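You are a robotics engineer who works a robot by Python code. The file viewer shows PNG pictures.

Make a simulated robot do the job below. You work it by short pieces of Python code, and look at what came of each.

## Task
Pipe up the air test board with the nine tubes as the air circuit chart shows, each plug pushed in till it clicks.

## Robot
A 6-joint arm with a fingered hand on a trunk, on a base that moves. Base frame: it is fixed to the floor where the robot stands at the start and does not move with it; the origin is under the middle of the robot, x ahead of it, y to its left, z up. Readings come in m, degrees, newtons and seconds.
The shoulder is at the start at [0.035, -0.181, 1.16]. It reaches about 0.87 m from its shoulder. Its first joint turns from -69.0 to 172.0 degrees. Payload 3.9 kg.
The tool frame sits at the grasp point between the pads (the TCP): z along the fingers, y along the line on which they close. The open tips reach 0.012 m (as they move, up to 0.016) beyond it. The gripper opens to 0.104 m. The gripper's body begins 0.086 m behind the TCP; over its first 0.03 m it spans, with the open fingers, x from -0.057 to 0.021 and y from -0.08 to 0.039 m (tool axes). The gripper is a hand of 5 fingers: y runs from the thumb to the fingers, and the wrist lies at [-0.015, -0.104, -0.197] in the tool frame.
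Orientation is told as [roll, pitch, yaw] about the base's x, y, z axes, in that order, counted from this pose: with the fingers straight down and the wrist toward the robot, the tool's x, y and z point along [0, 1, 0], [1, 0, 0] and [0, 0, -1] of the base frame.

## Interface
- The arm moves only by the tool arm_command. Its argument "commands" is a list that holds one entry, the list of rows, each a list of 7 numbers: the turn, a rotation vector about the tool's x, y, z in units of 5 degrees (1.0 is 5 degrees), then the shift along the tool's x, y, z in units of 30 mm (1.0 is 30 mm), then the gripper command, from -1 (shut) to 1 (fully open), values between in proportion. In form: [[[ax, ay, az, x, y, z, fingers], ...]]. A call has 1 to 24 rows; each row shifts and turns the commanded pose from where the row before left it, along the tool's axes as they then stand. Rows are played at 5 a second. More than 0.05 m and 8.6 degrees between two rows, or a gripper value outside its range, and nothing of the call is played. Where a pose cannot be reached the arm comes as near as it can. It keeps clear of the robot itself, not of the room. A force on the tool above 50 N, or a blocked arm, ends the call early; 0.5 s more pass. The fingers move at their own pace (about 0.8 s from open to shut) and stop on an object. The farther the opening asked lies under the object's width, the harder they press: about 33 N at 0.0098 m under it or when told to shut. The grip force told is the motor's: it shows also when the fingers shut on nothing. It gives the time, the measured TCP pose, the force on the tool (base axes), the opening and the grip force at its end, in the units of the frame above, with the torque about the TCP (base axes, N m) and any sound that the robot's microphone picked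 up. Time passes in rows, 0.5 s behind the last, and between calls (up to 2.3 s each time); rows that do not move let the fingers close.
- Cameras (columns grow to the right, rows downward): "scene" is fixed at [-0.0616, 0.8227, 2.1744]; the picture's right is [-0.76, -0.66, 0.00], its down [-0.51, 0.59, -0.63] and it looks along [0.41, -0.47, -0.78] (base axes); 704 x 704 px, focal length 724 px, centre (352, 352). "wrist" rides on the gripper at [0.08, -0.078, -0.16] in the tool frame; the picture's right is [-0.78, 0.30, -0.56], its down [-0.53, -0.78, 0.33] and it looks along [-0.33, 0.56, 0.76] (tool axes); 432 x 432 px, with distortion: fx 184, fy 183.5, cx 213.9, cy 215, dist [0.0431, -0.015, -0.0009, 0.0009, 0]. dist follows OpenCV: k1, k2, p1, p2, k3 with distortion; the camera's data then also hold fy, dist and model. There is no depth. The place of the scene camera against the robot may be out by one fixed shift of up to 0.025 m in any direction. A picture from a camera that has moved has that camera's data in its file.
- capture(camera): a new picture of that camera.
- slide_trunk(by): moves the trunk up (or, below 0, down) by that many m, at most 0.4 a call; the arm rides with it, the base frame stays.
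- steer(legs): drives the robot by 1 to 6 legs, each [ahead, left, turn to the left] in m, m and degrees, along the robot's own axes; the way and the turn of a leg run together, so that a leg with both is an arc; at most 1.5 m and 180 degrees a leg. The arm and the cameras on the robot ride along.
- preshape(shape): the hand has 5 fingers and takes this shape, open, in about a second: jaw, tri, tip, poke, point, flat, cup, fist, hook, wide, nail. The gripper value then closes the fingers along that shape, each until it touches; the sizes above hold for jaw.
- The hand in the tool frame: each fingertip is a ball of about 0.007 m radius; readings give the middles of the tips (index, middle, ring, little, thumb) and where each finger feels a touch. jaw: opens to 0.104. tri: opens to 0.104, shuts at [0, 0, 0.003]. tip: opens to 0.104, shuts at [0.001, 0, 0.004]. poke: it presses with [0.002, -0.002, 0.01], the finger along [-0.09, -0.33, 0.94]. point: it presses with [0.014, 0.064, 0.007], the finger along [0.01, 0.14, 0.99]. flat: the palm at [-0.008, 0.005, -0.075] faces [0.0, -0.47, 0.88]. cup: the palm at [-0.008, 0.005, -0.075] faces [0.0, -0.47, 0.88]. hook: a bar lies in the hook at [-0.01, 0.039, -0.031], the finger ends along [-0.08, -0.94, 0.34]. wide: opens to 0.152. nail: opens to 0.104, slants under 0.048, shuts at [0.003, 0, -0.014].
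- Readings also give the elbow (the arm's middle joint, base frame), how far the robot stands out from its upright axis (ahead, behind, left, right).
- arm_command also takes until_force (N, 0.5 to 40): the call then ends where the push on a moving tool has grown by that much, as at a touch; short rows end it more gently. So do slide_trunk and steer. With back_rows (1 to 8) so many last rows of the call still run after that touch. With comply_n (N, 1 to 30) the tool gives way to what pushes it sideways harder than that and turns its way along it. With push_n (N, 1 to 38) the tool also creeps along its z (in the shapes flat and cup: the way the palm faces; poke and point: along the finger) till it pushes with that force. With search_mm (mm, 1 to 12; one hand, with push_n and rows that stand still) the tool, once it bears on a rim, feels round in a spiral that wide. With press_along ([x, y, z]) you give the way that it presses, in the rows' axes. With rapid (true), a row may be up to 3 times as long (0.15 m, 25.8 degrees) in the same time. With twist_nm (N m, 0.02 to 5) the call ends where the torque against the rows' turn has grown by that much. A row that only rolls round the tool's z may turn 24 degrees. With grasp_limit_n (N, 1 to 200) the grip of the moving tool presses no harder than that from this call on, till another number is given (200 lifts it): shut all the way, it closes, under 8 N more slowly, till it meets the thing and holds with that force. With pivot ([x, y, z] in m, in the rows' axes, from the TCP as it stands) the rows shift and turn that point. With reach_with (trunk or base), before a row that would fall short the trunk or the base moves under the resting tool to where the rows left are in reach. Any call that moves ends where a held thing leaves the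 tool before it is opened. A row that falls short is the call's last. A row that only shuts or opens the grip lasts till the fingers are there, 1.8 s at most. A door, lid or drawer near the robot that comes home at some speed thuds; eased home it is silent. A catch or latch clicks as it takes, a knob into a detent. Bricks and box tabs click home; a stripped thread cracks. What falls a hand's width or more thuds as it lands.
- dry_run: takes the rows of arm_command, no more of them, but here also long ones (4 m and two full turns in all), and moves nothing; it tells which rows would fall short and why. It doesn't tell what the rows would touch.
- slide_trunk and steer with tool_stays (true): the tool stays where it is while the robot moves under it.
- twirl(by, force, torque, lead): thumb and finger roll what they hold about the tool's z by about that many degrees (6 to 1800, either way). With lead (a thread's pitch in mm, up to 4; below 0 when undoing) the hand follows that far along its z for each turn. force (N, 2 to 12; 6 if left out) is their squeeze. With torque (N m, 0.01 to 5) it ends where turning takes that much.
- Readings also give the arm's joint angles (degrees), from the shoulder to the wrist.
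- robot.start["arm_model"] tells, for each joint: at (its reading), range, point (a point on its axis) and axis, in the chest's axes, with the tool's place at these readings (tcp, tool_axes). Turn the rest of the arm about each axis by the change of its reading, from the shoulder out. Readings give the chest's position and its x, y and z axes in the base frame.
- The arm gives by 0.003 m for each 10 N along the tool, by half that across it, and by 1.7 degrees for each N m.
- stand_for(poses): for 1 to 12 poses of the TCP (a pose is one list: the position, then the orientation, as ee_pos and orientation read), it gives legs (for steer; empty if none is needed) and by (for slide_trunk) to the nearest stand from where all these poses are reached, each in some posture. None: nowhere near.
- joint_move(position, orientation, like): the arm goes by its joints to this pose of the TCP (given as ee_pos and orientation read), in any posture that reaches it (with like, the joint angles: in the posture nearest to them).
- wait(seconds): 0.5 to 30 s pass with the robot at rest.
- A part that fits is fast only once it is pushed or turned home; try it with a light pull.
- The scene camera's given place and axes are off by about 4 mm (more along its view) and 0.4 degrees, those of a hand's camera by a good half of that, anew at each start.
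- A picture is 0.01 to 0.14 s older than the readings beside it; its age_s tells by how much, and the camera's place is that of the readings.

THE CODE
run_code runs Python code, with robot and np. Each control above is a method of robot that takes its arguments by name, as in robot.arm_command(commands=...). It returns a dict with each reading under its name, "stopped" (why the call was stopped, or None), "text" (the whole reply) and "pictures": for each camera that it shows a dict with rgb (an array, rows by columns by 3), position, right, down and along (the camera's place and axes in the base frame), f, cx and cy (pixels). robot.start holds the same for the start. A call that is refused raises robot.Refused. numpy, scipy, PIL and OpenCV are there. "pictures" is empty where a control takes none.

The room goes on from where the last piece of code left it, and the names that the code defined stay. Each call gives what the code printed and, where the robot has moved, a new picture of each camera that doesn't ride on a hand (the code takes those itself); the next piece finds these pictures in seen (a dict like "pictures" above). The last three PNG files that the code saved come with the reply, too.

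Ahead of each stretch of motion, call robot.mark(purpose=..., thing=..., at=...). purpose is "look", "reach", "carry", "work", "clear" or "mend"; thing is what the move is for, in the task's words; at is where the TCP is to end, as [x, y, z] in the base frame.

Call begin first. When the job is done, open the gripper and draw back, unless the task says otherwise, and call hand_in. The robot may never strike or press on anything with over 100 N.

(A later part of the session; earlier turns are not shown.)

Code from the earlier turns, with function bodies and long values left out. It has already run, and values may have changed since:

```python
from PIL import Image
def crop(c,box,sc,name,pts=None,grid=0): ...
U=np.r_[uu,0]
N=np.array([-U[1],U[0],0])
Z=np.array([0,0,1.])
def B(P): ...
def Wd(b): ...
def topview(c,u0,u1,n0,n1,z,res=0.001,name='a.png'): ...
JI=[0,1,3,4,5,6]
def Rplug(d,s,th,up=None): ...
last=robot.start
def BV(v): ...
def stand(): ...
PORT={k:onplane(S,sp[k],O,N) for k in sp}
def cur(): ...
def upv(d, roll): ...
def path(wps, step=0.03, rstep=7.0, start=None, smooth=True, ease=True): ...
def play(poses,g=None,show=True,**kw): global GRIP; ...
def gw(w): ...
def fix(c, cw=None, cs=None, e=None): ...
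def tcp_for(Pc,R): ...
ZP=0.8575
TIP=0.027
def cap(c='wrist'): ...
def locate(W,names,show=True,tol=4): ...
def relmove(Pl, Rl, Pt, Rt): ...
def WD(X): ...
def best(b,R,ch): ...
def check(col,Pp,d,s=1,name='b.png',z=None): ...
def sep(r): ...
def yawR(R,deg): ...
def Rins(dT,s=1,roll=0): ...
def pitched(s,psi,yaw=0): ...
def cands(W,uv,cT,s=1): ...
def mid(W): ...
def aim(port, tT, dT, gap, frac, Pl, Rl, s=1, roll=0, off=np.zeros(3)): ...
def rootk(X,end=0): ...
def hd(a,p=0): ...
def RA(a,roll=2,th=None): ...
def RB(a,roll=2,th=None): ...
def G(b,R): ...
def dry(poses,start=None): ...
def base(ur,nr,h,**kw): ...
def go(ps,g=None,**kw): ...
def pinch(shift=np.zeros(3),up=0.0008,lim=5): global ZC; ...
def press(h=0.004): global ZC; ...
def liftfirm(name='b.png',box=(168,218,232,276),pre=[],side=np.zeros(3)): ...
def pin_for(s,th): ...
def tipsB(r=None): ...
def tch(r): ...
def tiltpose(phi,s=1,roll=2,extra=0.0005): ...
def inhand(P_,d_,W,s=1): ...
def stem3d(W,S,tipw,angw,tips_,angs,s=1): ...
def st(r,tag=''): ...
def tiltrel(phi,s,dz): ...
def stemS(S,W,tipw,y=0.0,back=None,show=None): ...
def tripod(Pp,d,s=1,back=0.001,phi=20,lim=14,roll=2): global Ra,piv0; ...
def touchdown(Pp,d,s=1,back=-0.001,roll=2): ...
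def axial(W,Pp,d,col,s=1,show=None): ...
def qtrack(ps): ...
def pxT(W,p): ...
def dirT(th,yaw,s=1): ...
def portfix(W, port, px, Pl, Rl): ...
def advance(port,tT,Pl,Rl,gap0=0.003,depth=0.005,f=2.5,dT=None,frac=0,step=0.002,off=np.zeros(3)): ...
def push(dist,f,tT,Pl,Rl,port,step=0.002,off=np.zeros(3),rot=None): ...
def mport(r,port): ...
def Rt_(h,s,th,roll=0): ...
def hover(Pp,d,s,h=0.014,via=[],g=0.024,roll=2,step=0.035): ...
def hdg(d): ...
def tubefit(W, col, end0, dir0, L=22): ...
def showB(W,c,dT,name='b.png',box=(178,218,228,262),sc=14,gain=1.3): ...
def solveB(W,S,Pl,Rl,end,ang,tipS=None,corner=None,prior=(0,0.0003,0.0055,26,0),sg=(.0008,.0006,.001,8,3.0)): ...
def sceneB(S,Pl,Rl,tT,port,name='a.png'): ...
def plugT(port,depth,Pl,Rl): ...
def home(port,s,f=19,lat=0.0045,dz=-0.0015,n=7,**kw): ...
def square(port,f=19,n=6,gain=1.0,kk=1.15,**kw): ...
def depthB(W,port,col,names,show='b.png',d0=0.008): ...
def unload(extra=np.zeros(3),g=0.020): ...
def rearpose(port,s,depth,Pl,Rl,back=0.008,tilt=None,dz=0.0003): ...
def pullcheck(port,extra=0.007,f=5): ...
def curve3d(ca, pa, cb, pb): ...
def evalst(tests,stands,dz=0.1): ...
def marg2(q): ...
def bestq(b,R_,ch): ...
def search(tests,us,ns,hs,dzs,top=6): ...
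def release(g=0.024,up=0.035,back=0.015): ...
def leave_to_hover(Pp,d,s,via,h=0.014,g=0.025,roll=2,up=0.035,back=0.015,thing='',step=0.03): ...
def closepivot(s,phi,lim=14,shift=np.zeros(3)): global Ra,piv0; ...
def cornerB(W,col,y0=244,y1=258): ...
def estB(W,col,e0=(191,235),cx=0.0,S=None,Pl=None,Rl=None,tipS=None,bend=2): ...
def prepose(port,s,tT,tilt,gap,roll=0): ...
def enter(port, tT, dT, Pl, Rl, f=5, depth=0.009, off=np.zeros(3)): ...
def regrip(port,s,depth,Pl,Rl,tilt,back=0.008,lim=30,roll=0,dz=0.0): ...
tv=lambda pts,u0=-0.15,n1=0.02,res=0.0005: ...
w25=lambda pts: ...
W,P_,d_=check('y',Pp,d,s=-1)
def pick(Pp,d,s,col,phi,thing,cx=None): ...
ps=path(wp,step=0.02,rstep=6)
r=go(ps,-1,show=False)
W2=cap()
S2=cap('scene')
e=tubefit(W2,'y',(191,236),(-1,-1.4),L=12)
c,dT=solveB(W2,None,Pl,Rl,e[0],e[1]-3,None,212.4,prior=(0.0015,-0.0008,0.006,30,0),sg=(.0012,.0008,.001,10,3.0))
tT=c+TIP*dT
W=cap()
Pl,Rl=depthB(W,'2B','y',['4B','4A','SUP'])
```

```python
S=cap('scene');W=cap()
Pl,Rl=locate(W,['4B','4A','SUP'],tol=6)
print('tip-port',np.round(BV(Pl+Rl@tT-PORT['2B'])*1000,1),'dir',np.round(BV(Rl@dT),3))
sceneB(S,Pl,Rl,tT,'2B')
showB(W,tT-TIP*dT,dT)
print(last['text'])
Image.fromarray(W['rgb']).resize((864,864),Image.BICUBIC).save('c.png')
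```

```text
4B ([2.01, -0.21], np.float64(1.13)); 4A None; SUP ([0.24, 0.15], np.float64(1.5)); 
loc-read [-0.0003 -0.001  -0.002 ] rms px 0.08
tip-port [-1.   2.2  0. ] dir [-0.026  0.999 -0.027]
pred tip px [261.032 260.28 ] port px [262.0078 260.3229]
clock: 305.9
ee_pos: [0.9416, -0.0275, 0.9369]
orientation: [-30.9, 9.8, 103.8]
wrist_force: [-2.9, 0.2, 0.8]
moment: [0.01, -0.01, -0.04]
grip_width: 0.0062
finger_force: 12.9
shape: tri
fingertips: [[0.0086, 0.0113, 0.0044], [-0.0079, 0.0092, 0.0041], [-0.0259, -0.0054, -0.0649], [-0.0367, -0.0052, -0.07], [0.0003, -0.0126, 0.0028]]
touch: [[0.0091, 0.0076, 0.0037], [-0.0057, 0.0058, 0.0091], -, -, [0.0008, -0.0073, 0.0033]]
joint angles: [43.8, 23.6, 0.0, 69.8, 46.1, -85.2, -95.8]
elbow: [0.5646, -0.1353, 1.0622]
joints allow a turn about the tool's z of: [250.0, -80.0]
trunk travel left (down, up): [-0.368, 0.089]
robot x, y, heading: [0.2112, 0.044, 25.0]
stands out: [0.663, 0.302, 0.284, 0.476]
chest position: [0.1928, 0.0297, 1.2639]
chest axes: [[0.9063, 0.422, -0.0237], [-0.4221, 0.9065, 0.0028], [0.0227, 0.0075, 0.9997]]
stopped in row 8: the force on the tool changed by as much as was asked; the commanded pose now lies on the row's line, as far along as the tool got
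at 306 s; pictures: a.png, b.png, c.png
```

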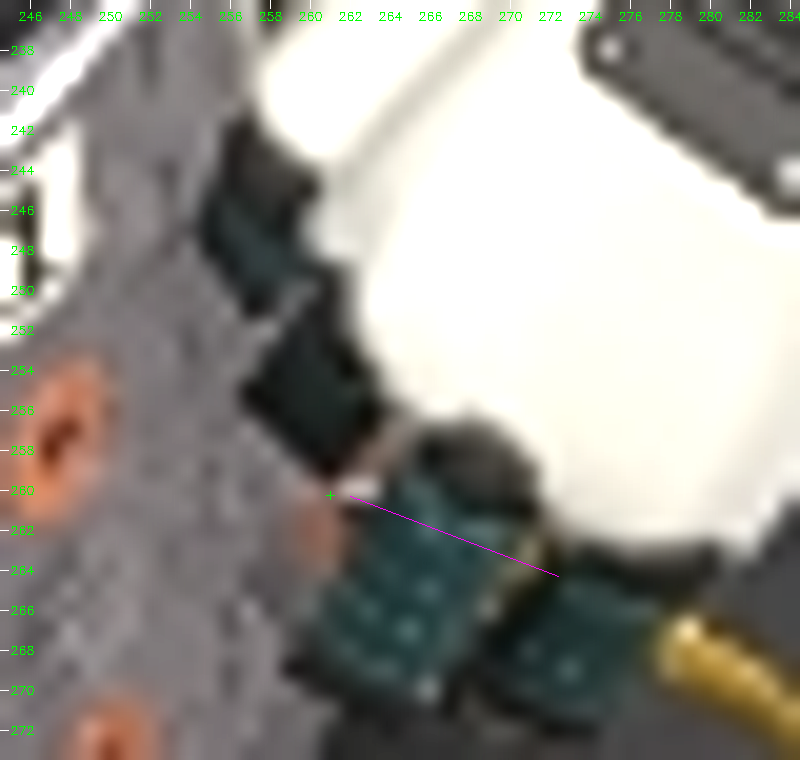

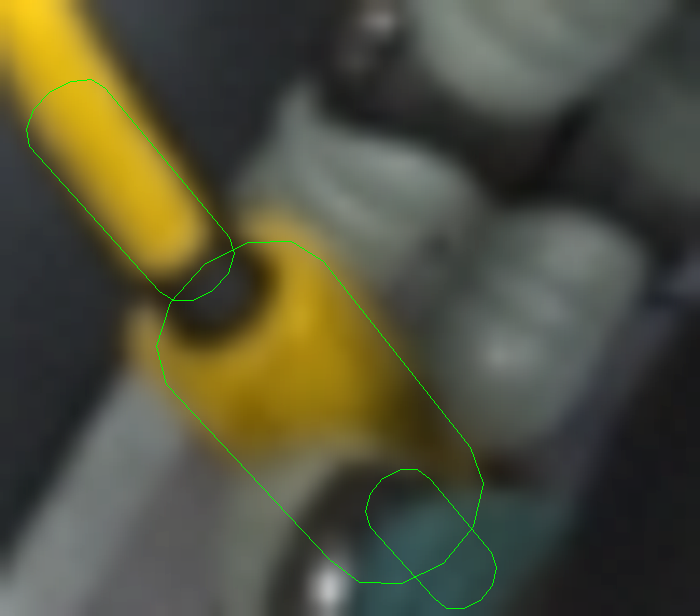

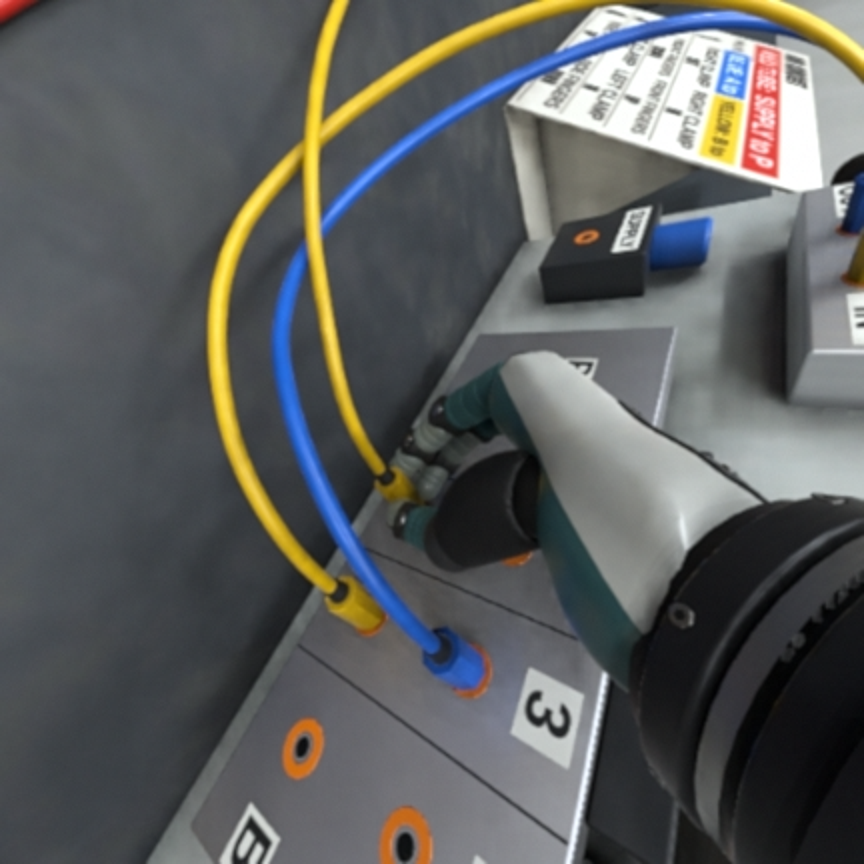

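```python
P,R=cur()
r=play([(P+0.0003*U,R),(P+0.0006*U,R),(P+0.0008*U,R),(P+0.0008*U,R)],-1,push_n=7,press_along=(R.T@N).tolist(),show=False);st(r,'push');mport(r,'2B')
W=cap();Pl,Rl=depthB(W,'2B','y',['4B','4A','SUP'],show=None)
print('tip-port',np.round(BV(Pl+Rl@tT-PORT['2B'])*1000,1));showB(W,tT-TIP*dT,dT)
S=cap('scene');sceneB(S,Pl,Rl,tT,'2B')
```

```text
push z 0.9352 w 6.4 ff 12.9 F [-2.3 -5.   1.5]  
   tips [[8.6, 11.3, 4.4], [-7.9, 9.2, 4.1], [0.3, -12.6, 2.8]] touch [[0.5, -5.0, -1.4], [2.8, -2.7, 4.6], [0.3, 5.7, 1.5]]
   tcp-port [ -2.6 -24.1   7.4] M_port [-0.    0.01 -0.03] o [-30.7, 9.7, 104.0] t 307.1 heard None

collar end [189.9 236.4] ang 57.8 pred ang 50.2 [(4.0, [191.2, 235.9]), (7.0, [192.6, 237.5]), (10.0, [193.9, 239.2]), (13.0, [195.3, 240.8])]
tip-port [-0.5  3.  -0.1]
pred tip px [260.8768 260.0968] port px [262.0078 260.3229]
at 307 s; pictures: scene, b.png, a.png
```

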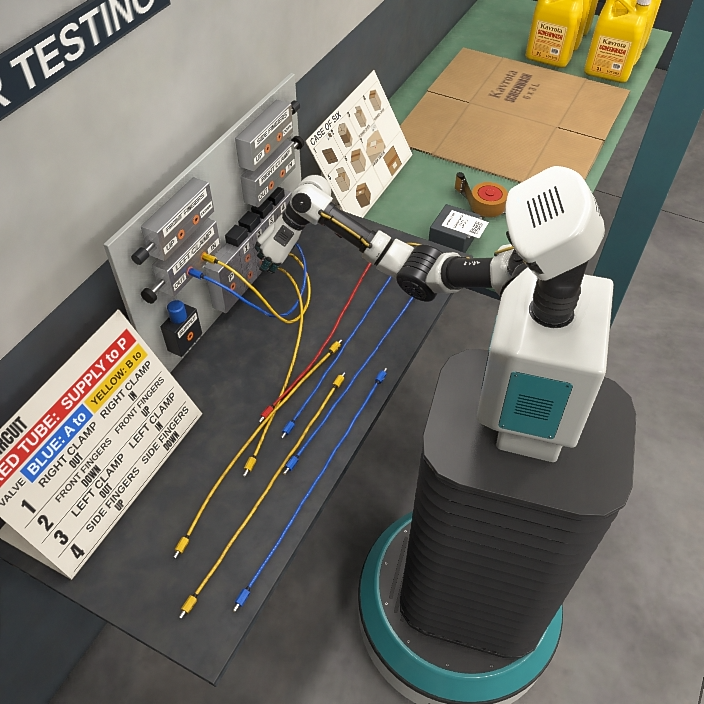

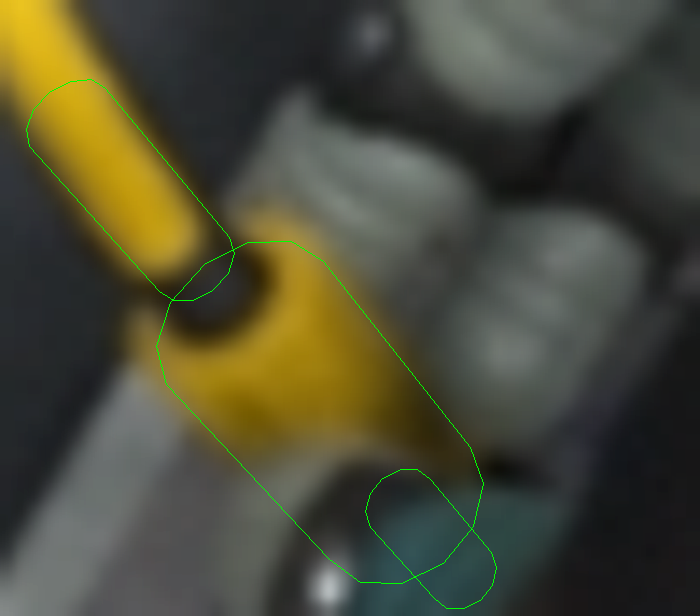

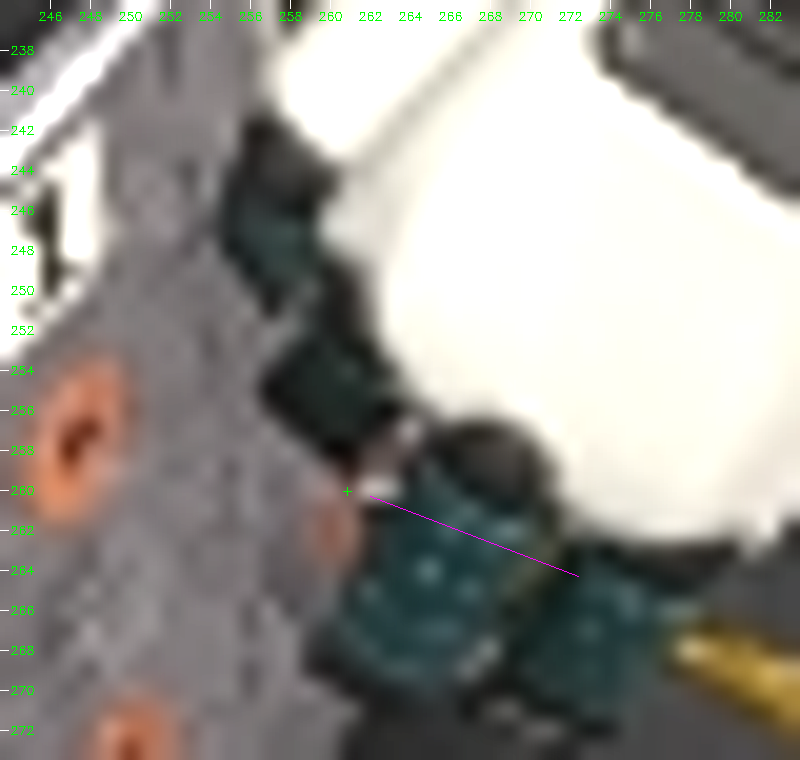

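```python
P,R=cur()
r=play([(P,R)]*2,-1,push_n=9,search_mm=3,press_along=(R.T@N).tolist(),show=False);st(r,'search');mport(r,'2B');print(r['stopped']);print(r['text'][-500:])
W=cap();Pl,Rl=depthB(W,'2B','y',['4B','4A','SUP'],show=None)
print('tip-port',np.round(BV(Pl+Rl@tT-PORT['2B'])*1000,1));showB(W,tT-TIP*dT,dT)
S=cap('scene');sceneB(S,Pl,Rl,tT,'2B')
```

```text
search z 0.9448 w 0.6 ff 4.9 F [-0.9 -4.3  2.7] stopped in row 2: it sank and bears again, or is h 
   tips [[7.6, 5.2, 3.1], [-8.2, 2.5, 2.2], [0.4, -6.2, 2.0]] touch [[3.0, -3.3, 4.2], [-2.6, -4.0, 5.3], None]
   tcp-port [ -7.6 -18.1  17. ] M_port [0.04 0.02 0.02] o [-36.6, 10.6, 103.2] t 323.2 heard None
stopped in row 2: it sank and bears again, or is held from two sides; the commanded pose is now the measured one
.0513]
joints allow a turn about the tool's z of: [250.0, -80.0]
the tool went since the first touch: [0.0062, 0.006, 0.0092]
trunk travel left (down, up): [-0.368, 0.09]
robot x, y, heading: [0.2112, 0.044, 25.0]
stands out: [0.668, 0.302, 0.284, 0.467]
chest position: [0.1922, 0.0295, 1.2638]
chest axes: [[0.9063, 0.422, -0.0232], [-0.4221, 0.9065, 0.0026], [0.0222, 0.0074, 0.9997]]
stopped in row 2: it sank and bears again, or is held from two sides; the commanded pose is now the measured one

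collar end [180.3 236.1] ang 58.9 pred ang 51.9 [(4.0, [179.6, 233.0]), (7.0, [180.9, 234.7]), (10.0, [182.2, 236.3]), (13.0, [183.5, 238.0])]
tip-port [-5.  10.8 12.2]
pred tip px [256.7116 256.5262] port px [262.0078 260.3229]
at 323 s; pictures: scene, b.png, a.png
```

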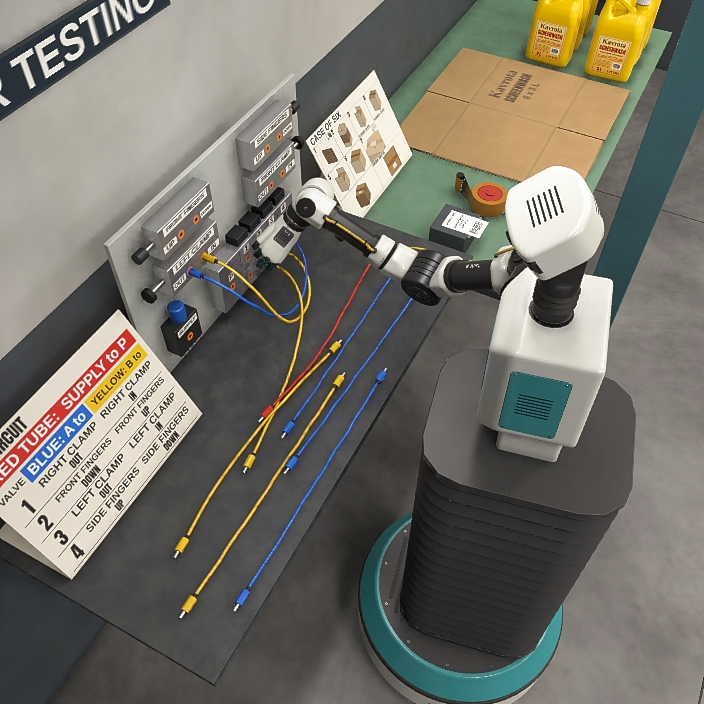

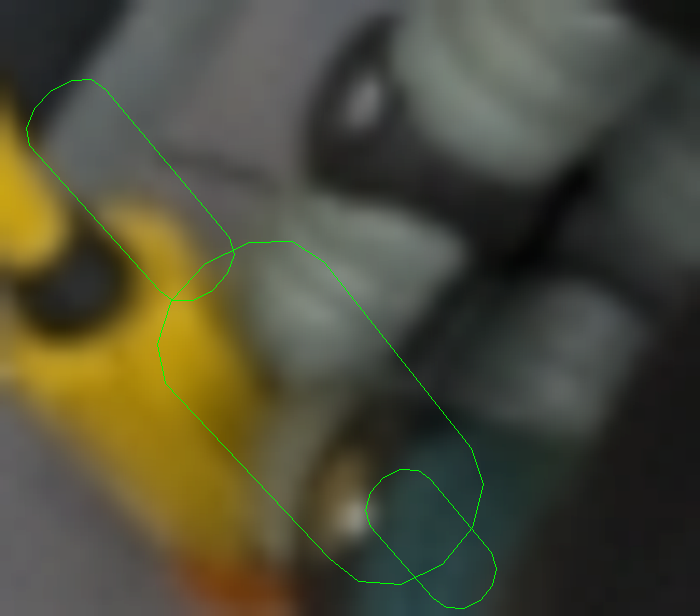

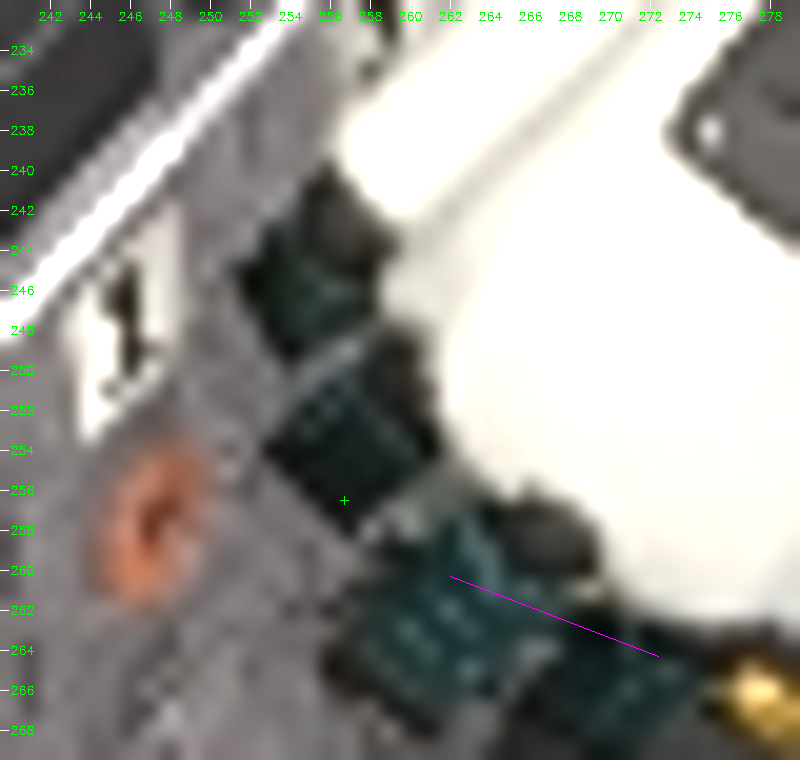

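```python
robot.mark(purpose='work',thing='yellow tube plug into port 2B',at=(PORT['2B']-0.022*N).tolist())
P,R=cur();R_=Rt_(90,-1,38,10)
Pt=PORT['2B']+(0.0072-TIP-0.008)*N-R_@np.array([0,-0.0005,0.0037]);P2,R2=relmove(Pl,Rl,Pt,R_)
print(np.round(BV(P2-P)*1000,1))
P1=P-0.005*N+0.001*Z+0.002*U
ps=[(P1,R),(P1-0.003*N+0.002*U,R)]+path([(P2,R2)],step=0.007,rstep=5,ease=False,start=(P1-0.003*N+0.002*U,R))
r=play(ps,gw(0.022),until_force=5,show=False);st(r,'around');mport(r,'2B')
W=cap();Pl,Rl=depthB(W,'2B','y',['4B','4A','SUP'])
```

```text
[  6.6 -10.9 -13.5]
around z 0.9318 w 22.1 ff 0.0 F [-0.   0.2 -0.5]  
   tips [[7.6, 17.6, 4.6], [-7.9, 18.5, 4.0], [0.2, -18.4, 2.6]] touch [None, None, None]
   tcp-port [ -0.1 -29.3   4. ] M_port [ 0.02  0.01 -0.01] o [-37.9, 10.2, 103.8] t 325.4 heard None

collar end [202.2 236.4] ang 68.3 pred ang 58.9 [(4.0, [199.5, 236.1]), (7.0, [200.5, 237.7]), (10.0, [201.5, 239.3]), (13.0, [202.4, 240.9])]
at 325 s; pictures: scene, b.png
```

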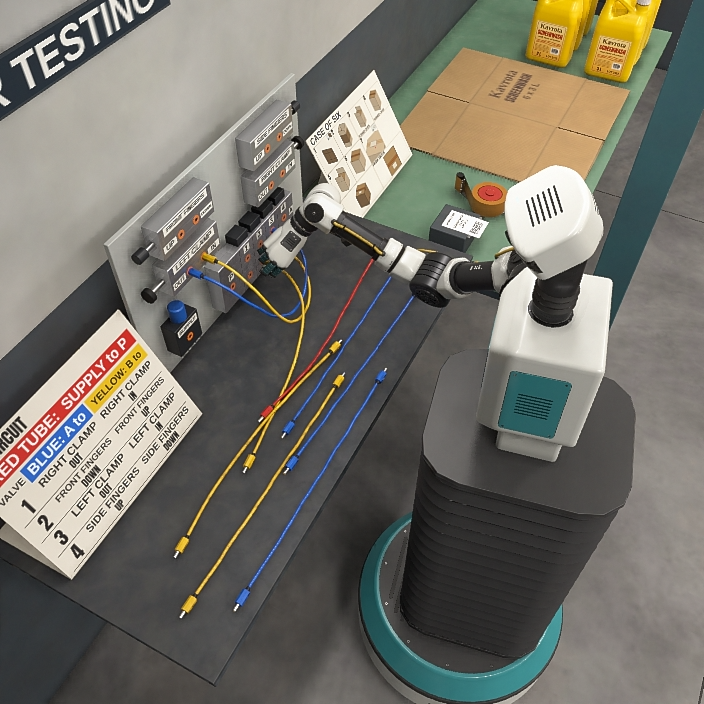

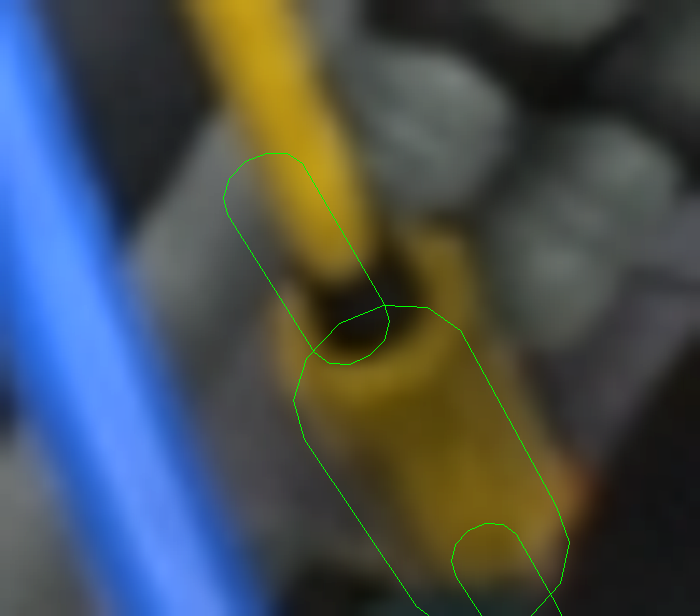

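```python
P,R=cur()
r=play([(P,R)]*2,-1,grasp_limit_n=30,show=False);st(r,'grip');mport(r,'2B')
r=home('2B',-1,f=24,lat=0.0065,dz=-0.002,n=8)
W=cap();Pl,Rl=depthB(W,'2B','y',['4B','4A','SUP'])
```

```text
grip z 0.9323 w 9.2 ff 30.0 F [-0.4  2.9  0.3]  
   tips [[10.6, 10.0, 3.5], [-5.0, 13.0, 2.7], [1.5, -10.4, 1.8]] touch [[-0.9, -3.0, -2.9], [1.4, -2.4, 1.2], [-0.9, 5.4, -0.1]]
   tcp-port [  0.4 -27.1   4.5] M_port [ 0.04  0.   -0.07] o [-38.1, 10.2, 103.6] t 326.7 heard None
home z 0.9311 w 9.1 ff 30.0 F [ -6.8 -20.2   4.2]  snap
   tips [[11.8, 11.3, 2.7], [-3.8, 13.8, 2.2], [3.4, -9.2, 1.7]] touch [[-1.2, -3.7, -1.1], [-0.1, -3.0, 1.4], [-0.1, 4.9, -1.0]]
   tcp-port [  2.2 -17.2   3.3] M_port [ 0.05  0.05 -0.02] o [-37.6, 9.9, 104.2] t 328.5 heard snap

collar end [201.1 234.8] ang 66.3 pred ang 59.8 [(4.0, [197.0, 228.4]), (7.0, [198.1, 230.2]), (10.0, [199.1, 232.0]), (13.0, [200.1, 233.7])]
at 329 s; pictures: scene, b.png
```

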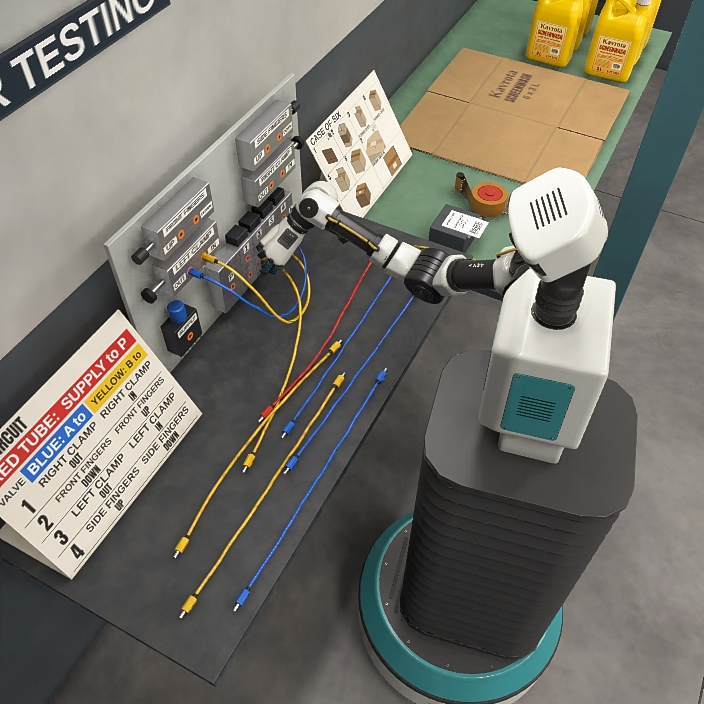

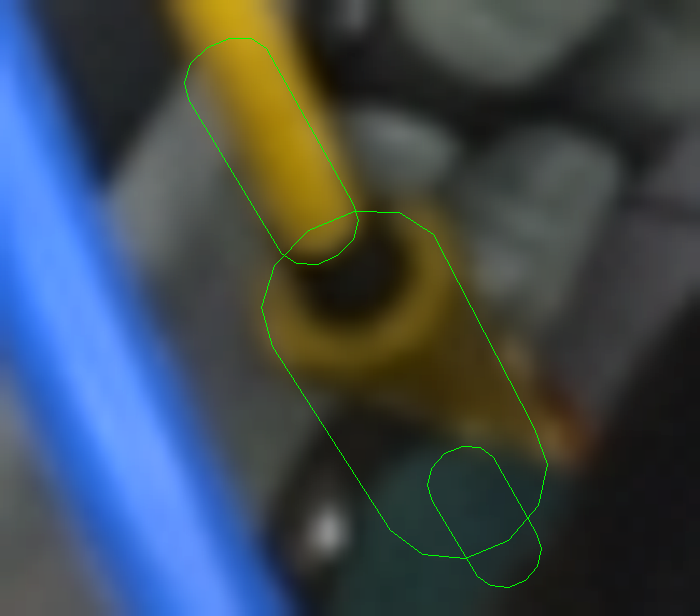

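```python
r=pullcheck('2B',extra=0.008)
S=cap('scene');topview(fix(S),-0.80,0.40,-0.45,0.05,ZP,0.001,'a.png')
```

```text
pull z 0.9312 w 8.0 ff 30.3 F [ 1.1 10.2 -0.4]  
   tips [[11.1, 9.6, 2.9], [-4.6, 14.2, 3.8], [0.4, -8.9, 1.9]] touch [[-2.3, -2.3, -2.2], [-1.1, -3.7, -0.1], [-0.1, 2.8, 0.3]]
   tcp-port [  1.  -21.7   3.4] M_port [ 0.07  0.02 -0.03] o [-38.5, 10.2, 103.4] t 329.8 heard None
at 330 s; pictures: scene, a.png
```

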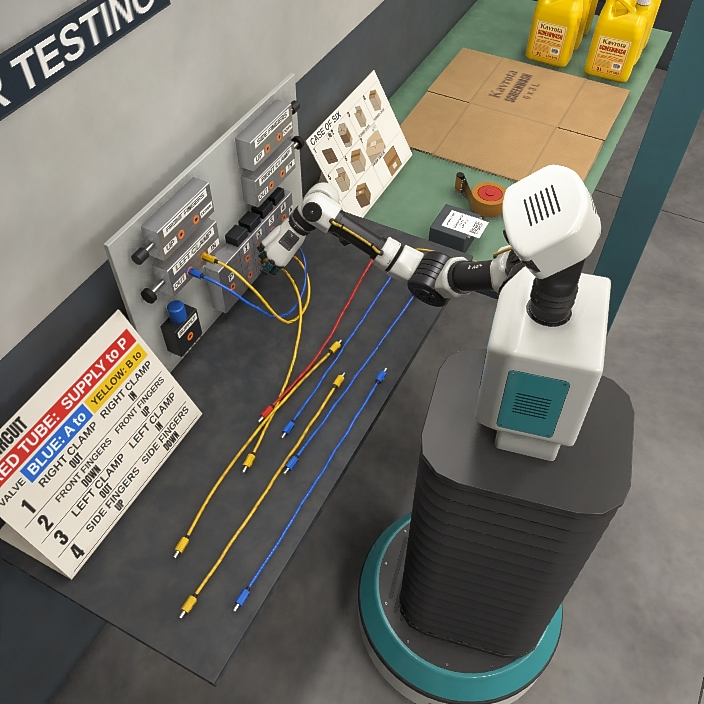

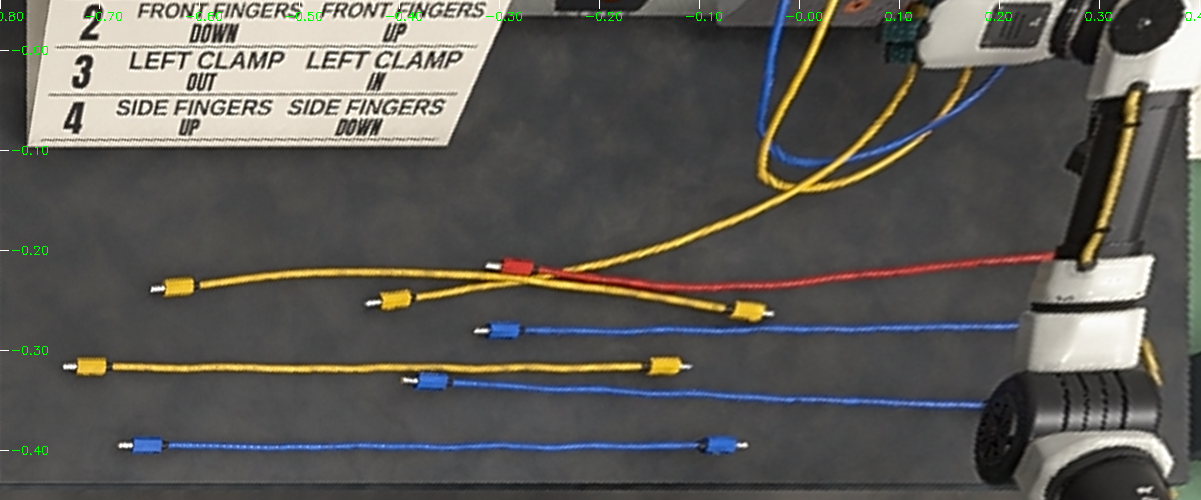

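```python
TH=0;PIN=np.array([0,-.0005,.004])
tests={'rR0':((.286,-.204,.865),Rt_(5,-1,0,2)),'rR31':((.286,-.204,.865),Rt_(5,-1,31,2)),'P31':((-.07,-.04,.952),Rt_(90,-1,31,0)),'P38':((-.07,-.02,.952),Rt_(90,-1,38,0)),'Pup':((-.05,-.09,1.05),Rt_(80,-1,31,0))}
evalst(tests,[(-.191,-.719,11.2)])
print(stand())
Sf=fix(S)
crop(Sf,(170,230,330,350),6,'b.png',grid=10);
W=cap();Image.fromarray(W['rgb']).resize((864,864),Image.BICUBIC).save('c.png')
```

```text
(-0.191, -0.719, 11.2) {'rR0': (17, [67, 90, -43]), 'rR31': (36, [48, 97, -59]), 'P31': (30, [14, 79, -84]), 'P38': (37, [14, 78, -77]), 'Pup': (19, [18, 103, -95])}
[-0.1912 -0.7183 11.2323]
at 330 s; pictures: b.png, c.png
```

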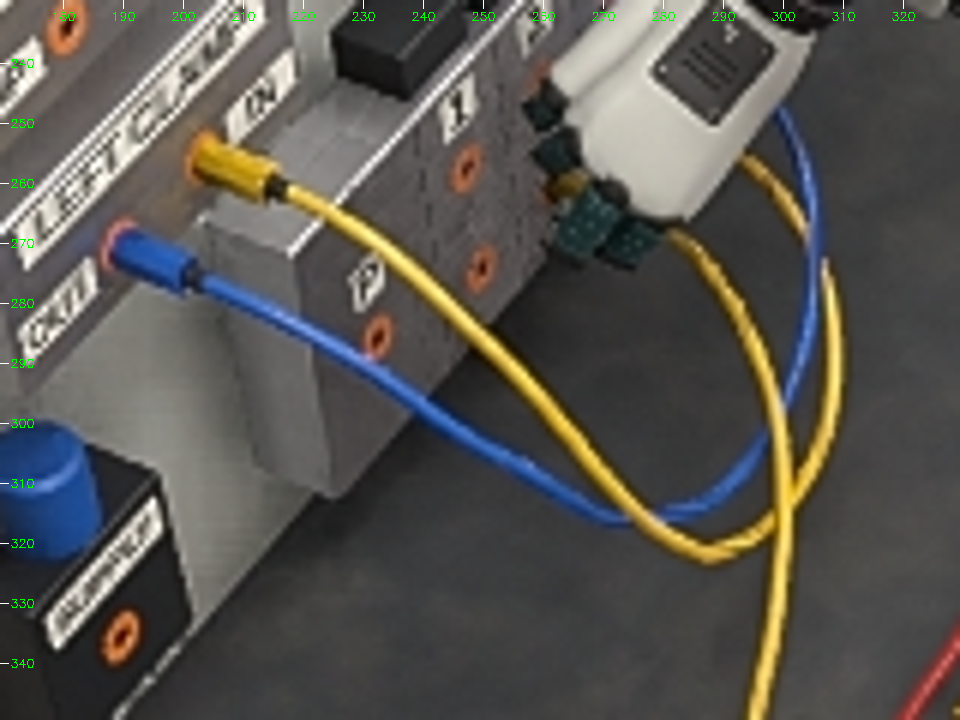

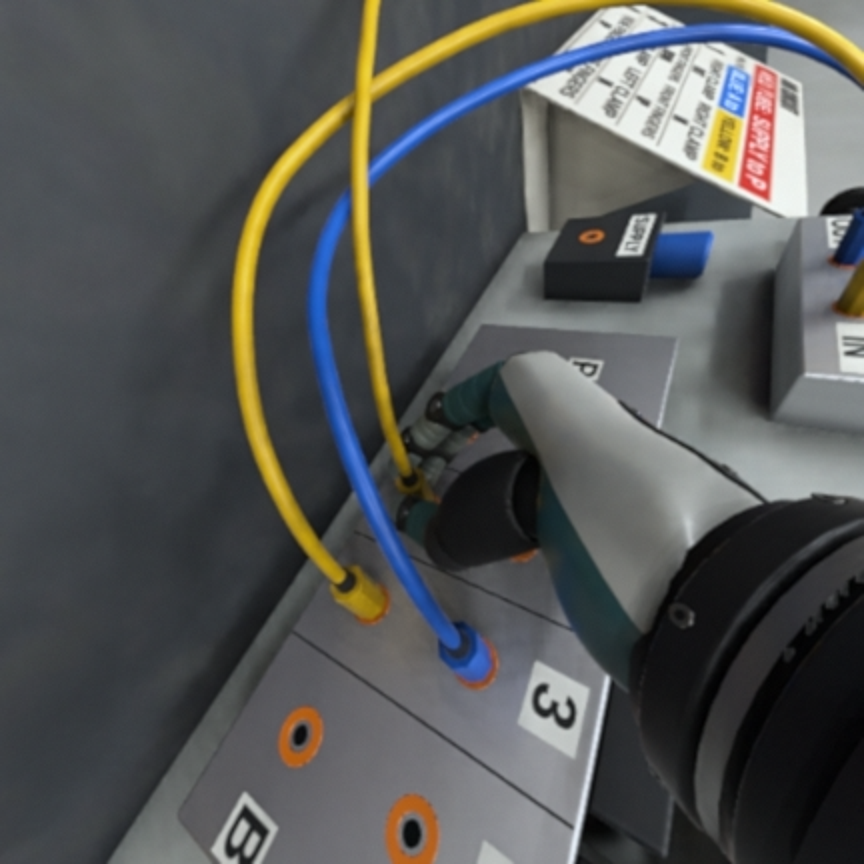

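```python
Pp=Wd([.286,-.204,ZP]);d=hd(5)
via=[G((.058,-.062,1.015),Rt_(90,-1,36,8)),G((.13,-.125,1.03),Rt_(60,-1,25,4)),G((.24,-.185,.975),Rt_(15,-1,5,2))]
r=leave_to_hover(Pp,d,-1,via,h=0.030,thing="red tube's right plug",up=0.03,back=0.014)
W,P_,d_=check('r',Pp,d,-1);print(np.round(B(P_),4),hdg(d_))
S=cap('scene');topview(fix(S),-0.80,0.40,-0.45,0.05,ZP,0.001,'a.png');
```

```text
21 rows; q2 26 103 q4 max 108 q6 min -88 err 41.2
NOT RUN: would fall short: row 16, 17, 18 (row 16: the arm can't take that pose from this posture; short by 0.006 m and 2.0 degrees; another posture of the arm reaches the last pose; with reach_with the robot looks for a place from which the rows are in reach)
fingertips at the last pose, as now bent (base frame): [[0.833, -0.285, 0.889], [0.842, -0.299, 0.887], [0.834, -0.323, 0.957], [0.836, -0.335, 0.962], [0.818, -0.301, 0.89]]
Traceback (most recent call last):
  File "code185", line 3, in <module>
    r=leave_to_hover(Pp,d,-1,via,h=0.030,thing="red tube's right plug",up=0.03,back=0.014)
  File "code154", line 9, in leave_to_hover
    return go([(p+v,R_) for p,R_ in ps],gw(g))
  File "code64", line 4, in go
    if not t.startswith('every row is in reach'): print('NOT RUN:',t);raise RuntimeError('reach')
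                                                                      ^^^^^^^^^^^^^^^^^^^^^^^^^^^
RuntimeError: reach
at 330 s; pictures: scene
```

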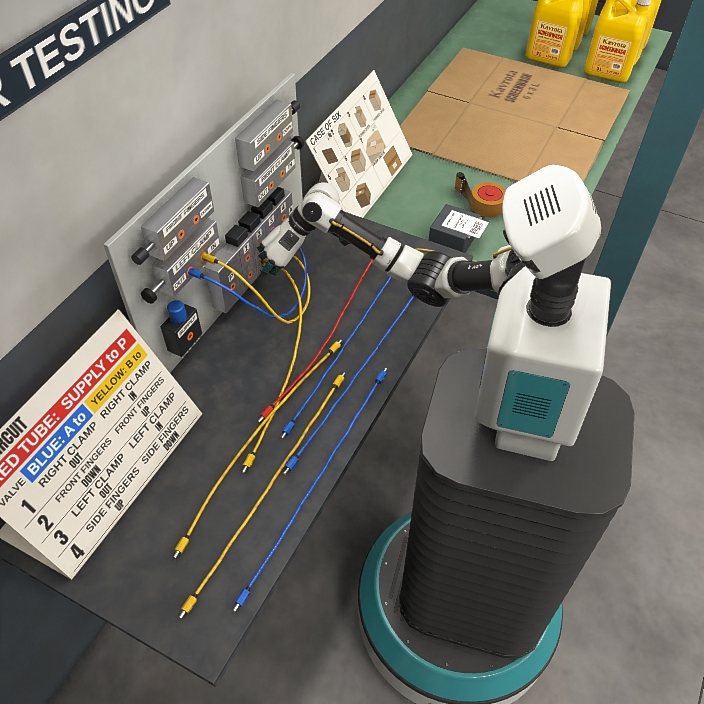

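```python
print(robot.start['arm_model'] if len(str(robot.start['arm_model']))<1500 else '', JI)
def trial(via,Pp,d,s,h):
    P,R=cur();Rg=Rplug(d,s,0,upv(d,2*s))
    ps=path([(P-0.014*N+0.03*Z,R)]+via+[(tcp_for(Pp+(h+0.035)*Z,Rg),Rg),(tcp_for(Pp+h*Z,Rg),Rg)],step=0.03,rstep=8)
    for p,t in zip(ps,qtrack(ps)): print(np.round(B(p[0]),3),t)
via=[G((.058,-.062,1.015),Rt_(90,-1,36,8)),G((.14,-.11,1.02),Rt_(65,-1,30,4)),G((.25,-.17,.945),Rt_(25,-1,15,2))]
trial(via,Pp,d,-1,0.018)
```

```text
{'at': [65.16, 115.18, 0.0, 128.03, 123.07, -93.61, 33.86], 'range': [[-66.0, 170.0], [-23.0, 147.0], [0.0, 0.0], [2.0, 144.0], [-164.0, 164.0], [-115.0, 115.0], [-172.0, 172.0]], 'point': [[0.0403, -0.1073, 0.0015], [0.0403, -0.177, 0.0017], [0.0019, -0.2668, 0.0198], [-0.075, -0.4762, 0.0891], [-0.0212, -0.4431, 0.1685], [0.1214, -0.3789, 0.3163], [0.1586, -0.3792, 0.2757]], 'axis': [[-0.0003, -1.0, 0.0037], [-0.4204, -0.0032, -0.9073], [0.0, 0.0, 0.0], [-0.821, 0.4272, 0.3789], [0.5692, 0.5596, 0.6024], [0.4101, -0.8282, 0.3819], [0.6754, -0.0057, -0.7374]], 'slides': [False, False, False, False, False, False, False], 'tcp': [0.2443, -0.3653, 0.1298], 'tool_axes': [[0.001, 1.0, -0.0068], [0.9954, -0.0003, 0.0956], [0.0956, -0.0068, -0.9954]]} [0, 1, 3, 4, 5, 6]
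[ 0.056 -0.028  0.946] ([37, 27, 79, 50, -80, -96], np.float64(0.0), 35)
[ 0.056 -0.041  0.971] ([36, 29, 85, 51, -83, -92], np.float64(0.0), 31)
[ 0.057 -0.054  0.997] ([36, 31, 90, 54, -86, -88], np.float64(0.0), 28)
[ 0.065 -0.067  1.015] ([35, 35, 93, 58, -88, -83], np.float64(0.0), 27)
[ 0.085 -0.08   1.02 ] ([31, 39, 98, 58, -85, -73], np.float64(0.0), 30)
[ 0.108 -0.094  1.021] ([27, 44, 101, 59, -81, -64], np.float64(0.0), 33)
[ 0.131 -0.107  1.021] ([23, 49, 104, 60, -77, -55], np.float64(0.0), 35)
[ 0.152 -0.119  1.013] ([18, 54, 105, 60, -72, -46], np.float64(0.0), 30)
[ 0.172 -0.129  1.001] ([13, 58, 105, 60, -67, -37], np.float64(0.0), 26)
[ 0.192 -0.14   0.988] ([8, 62, 105, 59, -62, -28], np.float64(0.0), 22)
[ 0.211 -0.15   0.974] ([2, 67, 105, 59, -57, -19], np.float64(0.0), 18)
[ 0.231 -0.16   0.961] ([-3, 71, 104, 58, -53, -10], np.float64(0.0), 14)
[ 0.248 -0.171  0.949] ([-8, 74, 102, 58, -49, 0], np.float64(0.1), 10)
[ 0.261 -0.181  0.938] ([-20, 85, 101, 63, -36, 13], np.float64(0.7), 0)
[ 0.272 -0.191  0.927] ([-26, 90, 99, 67, -29, 20], np.float64(10.3), -4)
[ 0.282 -0.199  0.914] ([-30, 91, 97, 70, -26, 25], np.float64(15.1), -4)
[ 0.286 -0.203  0.892] ([-31, 88, 95, 67, -25, 26], np.float64(0.2), -2)
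[ 0.286 -0.203  0.879] ([-44, 97, 93, 60, -11, 42], np.float64(0.2), 2)
at 330 s; pictures: none, as the robot has not moved
```

```python
tests={f'z{z}t{t}':((.286,-.204,z),Rt_(5,-1,t,2)) for z,t in ((.86,0),(.875,0),(.89,0),(.91,0),(.89,10),(.91,15),(.94,25))}
evalst(tests,[(-.191,-.719,11.2),(-.22,-.72,11),(-.19,-.72,5)])
```

```text
(-0.191, -0.719, 11.2) {'z0.86t0': (19, [66, 90, -44]), 'z0.875t0': (14, [70, 91, -42]), 'z0.89t0': (9, [76, 93, -38]), 'z0.91t0': (-99, None), 'z0.89t10': (13, [71, 98, -44]), 'z0.91t15': (7, [77, 101, -44]), 'z0.94t25': (-99, None)}
(-0.22, -0.72, 11) {'z0.86t0': (18, [66, 84, -44]), 'z0.875t0': (15, [70, 86, -43]), 'z0.89t0': (10, [74, 88, -40]), 'z0.91t0': (0, [85, 90, -32]), 'z0.89t10': (12, [73, 93, -42]), 'z0.91t15': (3, [82, 97, -37]), 'z0.94t25': (-99, None)}
(-0.19, -0.72, 5) {'z0.86t0': (35, [49, 85, -60]), 'z0.875t0': (34, [51, 87, -61]), 'z0.89t0': (32, [53, 89, -62]), 'z0.91t0': (29, [55, 91, -63]), 'z0.89t10': (36, [49, 93, -64]), 'z0.91t15': (36, [49, 97, -67]), 'z0.94t25': (39, [46, 102, -72])}
at 330 s; pictures: none, as the robot has not moved
```

```python
tests={'rR':((.286,-.204,.90),Rt_(5,-1,0,2)),'rRup':((.26,-.19,.99),Rt_(15,-1,31,2)),'b2R':((.275,-.273,.89),Rt_(1,-1,0,2)),'b2Rup':((.26,-.25,.97),Rt_(15,-1,31,2)),'P31':((-.07,-.04,.956),Rt_(90,-1,31,0)),'Pup':((-.03,-.08,1.03),Rt_(80,-1,31,0)),'4A':((.165,-.04,.988),Rt_(90,-1,31,0)),'4Aup':((.165,-.06,1.03),Rt_(90,-1,31,0)),'2Aup':((.055,-.06,1.03),Rt_(90,-1,31,10)),'4B':((.165,-.02,.93),Rt_(90,-1,38,0))}
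evalst(tests,[(-.191,-.719,5),(-.191,-.719,2),(-.191,-.719,-2)])
```

```text
(-0.191, -0.719, 5) {'rR': (30, [54, 90, -62]), 'rRup': (36, [46, 108, -77]), 'b2R': (-99, None), 'b2Rup': (-99, None), 'P31': (28, [6, 72, -85]), 'Pup': (20, [10, 94, -94]), '4A': (18, [30, 43, -89]), '4Aup': (20, [33, 59, -95]), '2Aup': (16, [19, 79, -99]), '4B': (-4, [28, 21, -76])}
(-0.191, -0.719, 2) {'rR': (38, [47, 87, -68]), 'rRup': (35, [37, 105, -80]), 'b2R': (20, [64, 104, -52]), 'b2Rup': (26, [51, 117, -72]), 'P31': (25, [2, 68, -85]), 'Pup': (20, [6, 91, -95]), '4A': (9, [26, 34, -88]), '4Aup': (19, [29, 55, -95]), '2Aup': (16, [14, 75, -99]), '4B': (-99, None)}
(-0.191, -0.719, -2) {'rR': (41, [38, 83, -73]), 'rRup': (33, [27, 101, -82]), 'b2R': (34, [50, 101, -65]), 'b2Rup': (30, [37, 114, -79]), 'P31': (20, [-3, 62, -84]), 'Pup': (20, [0, 86, -95]), '4A': (-99, None), '4Aup': (20, [23, 47, -94]), '2Aup': (16, [8, 70, -98]), '4B': (-99, None)}
at 330 s; pictures: none, as the robot has not moved
```

```python
def leave(wps,thing,at,g=0.025,up=0.03,back=0.014,step=0.03,run=True,rstep=8):
    r=last;P,R=cur();F=BV(np.array(r['wrist_force']));v=(U*F[0]*0.0008+N*F[1]*0.00052+Z*F[2]*0.0005)*(np.linalg.norm(F)>2.5)
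    p0=[(P,R),(P-0.001*N+0.002*Z,R)]
    ps=p0+path([(P-back*N+up*Z,R)]+wps,step=step,rstep=rstep,start=p0[-1])
    tr=qtrack(ps);print(len(ps),'rows; margins',[t[2] for t in tr],'q2 min',min(t[0][1] for t in tr),'err',max(t[1] for t in tr))
    if not run or max(t[1] for t in tr)>1: print('not run',dry(ps)[:200]);return None
    robot.mark(purpose='reach',thing=thing,at=list(map(float,at)))
    return go([(p+v,R_) for p,R_ in ps],gw(g))
def hov(Pp,d,s,h,tilt=0,roll=2):
    Rg=Rplug(d,s,tilt,upv(d,roll*s));return (tcp_for(Pp+h*Z,Rg),Rg)
via=[G((.058,-.062,1.015),Rt_(90,-1,36,8)),G((.14,-.11,1.02),Rt_(70,-1,32,4)),G((.245,-.172,.94),Rt_(35,-1,22,2)),hov(Pp,hd(12),-1,0.032,7),hov(Pp,d,-1,0.017)]
r=leave(via,"red tube's right plug",Pp)
if r:
    W,P_,d_=check('r',Pp,d,-1);print(np.round(B(P_),4),hdg(d_))
    S=cap('scene');topview(fix(S),-0.80,0.40,-0.45,0.05,ZP,0.001,'a.png');
```

```text
19 rows; margins [37, 36, 34, 31, 28, 27, 31, 36, 30, 25, 19, 14, 7, 0, 0, 0, 1, 8, 10] q2 min 26 err 2.0
not run would fall short: row 14 (row 14: the arm can't take that pose from this posture; short by 0.015 m and 4.0 degrees; another posture of the arm reaches the last pose; with reach_with the robot looks fo
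at 330 s; pictures: scene
```

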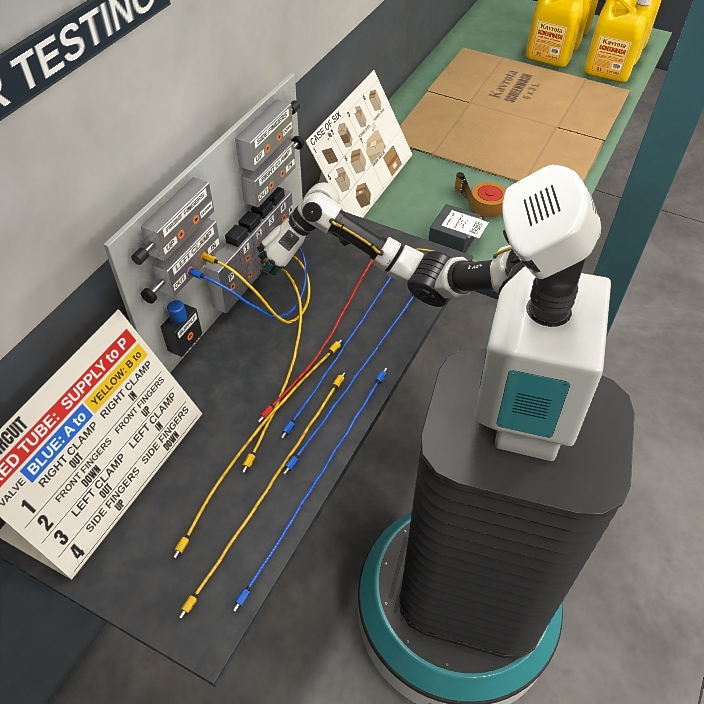

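```python
via=[G((.058,-.062,1.015),Rt_(90,-1,36,8)),G((.13,-.105,1.025),Rt_(70,-1,30,4))]
r=leave(via,"red tube's right plug",Pp)
if r:
    s_=stand();base(s_[0],s_[1],5.0)
    ps=path([G((.255,-.185,.955),Rt_(25,-1,10,2)),hov(Pp,d,-1,0.045),hov(Pp,d,-1,0.022)],step=0.03,rstep=8);print([t[2] for t in qtrack(ps)])
    go(ps,gw(0.025))
    W,P_,d_=check('r',Pp,d,-1);print(np.round(B(P_),4),hdg(d_))
    S=cap('scene');topview(fix(S),-0.80,0.40,-0.45,0.05,ZP,0.001,'a.png');
```

```text
9 rows; margins [37, 36, 34, 31, 28, 27, 30, 34, 35] q2 min 26 err 0.1
t 332.2 B [ 0.1281 -0.1056  1.0288] o [-29.6, 4.2, 84.1] F(u,n,z) [ 0.5 -0.4  0.4] w 0.0261 ff 0.1 q [ 27  48 101  62 -81 -58] | stop: None {"joints allow a turn about the tool's z of": [200.0, -40.0]}
t 333.3 B [ 0.1951 -0.1421  1.0296] o [-29.6, 4.3, 77.9] F(u,n,z) [ 0.1 -0.2 -0.3] w 0.0261 ff 0.1 q [ 27  48 101  62 -81 -58] | stop: None {}
stand [-0.1875 -0.7189  4.8323]
[35, 34, 33, 32, 31, 31, 30, 29, 29, 30, 32]
t 335.9 B [ 0.2846 -0.2044  0.8832] o [0.2, 2.0, 18.7] F(u,n,z) [-0.5  0.8 -0.3] w 0.0261 ff 0.1 q [  8  53  90  53 -62   0] | stop: None {"joints allow a turn about the tool's z of": [150.0, -70.0]}
   plug vs pinch: fwd -0.0005 y 0.0008 up -0.0224 yaw -1.1
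[ 0.2861 -0.2056  0.8575] 3.904269263256868
at 336 s; pictures: scene, b.png, a.png
```

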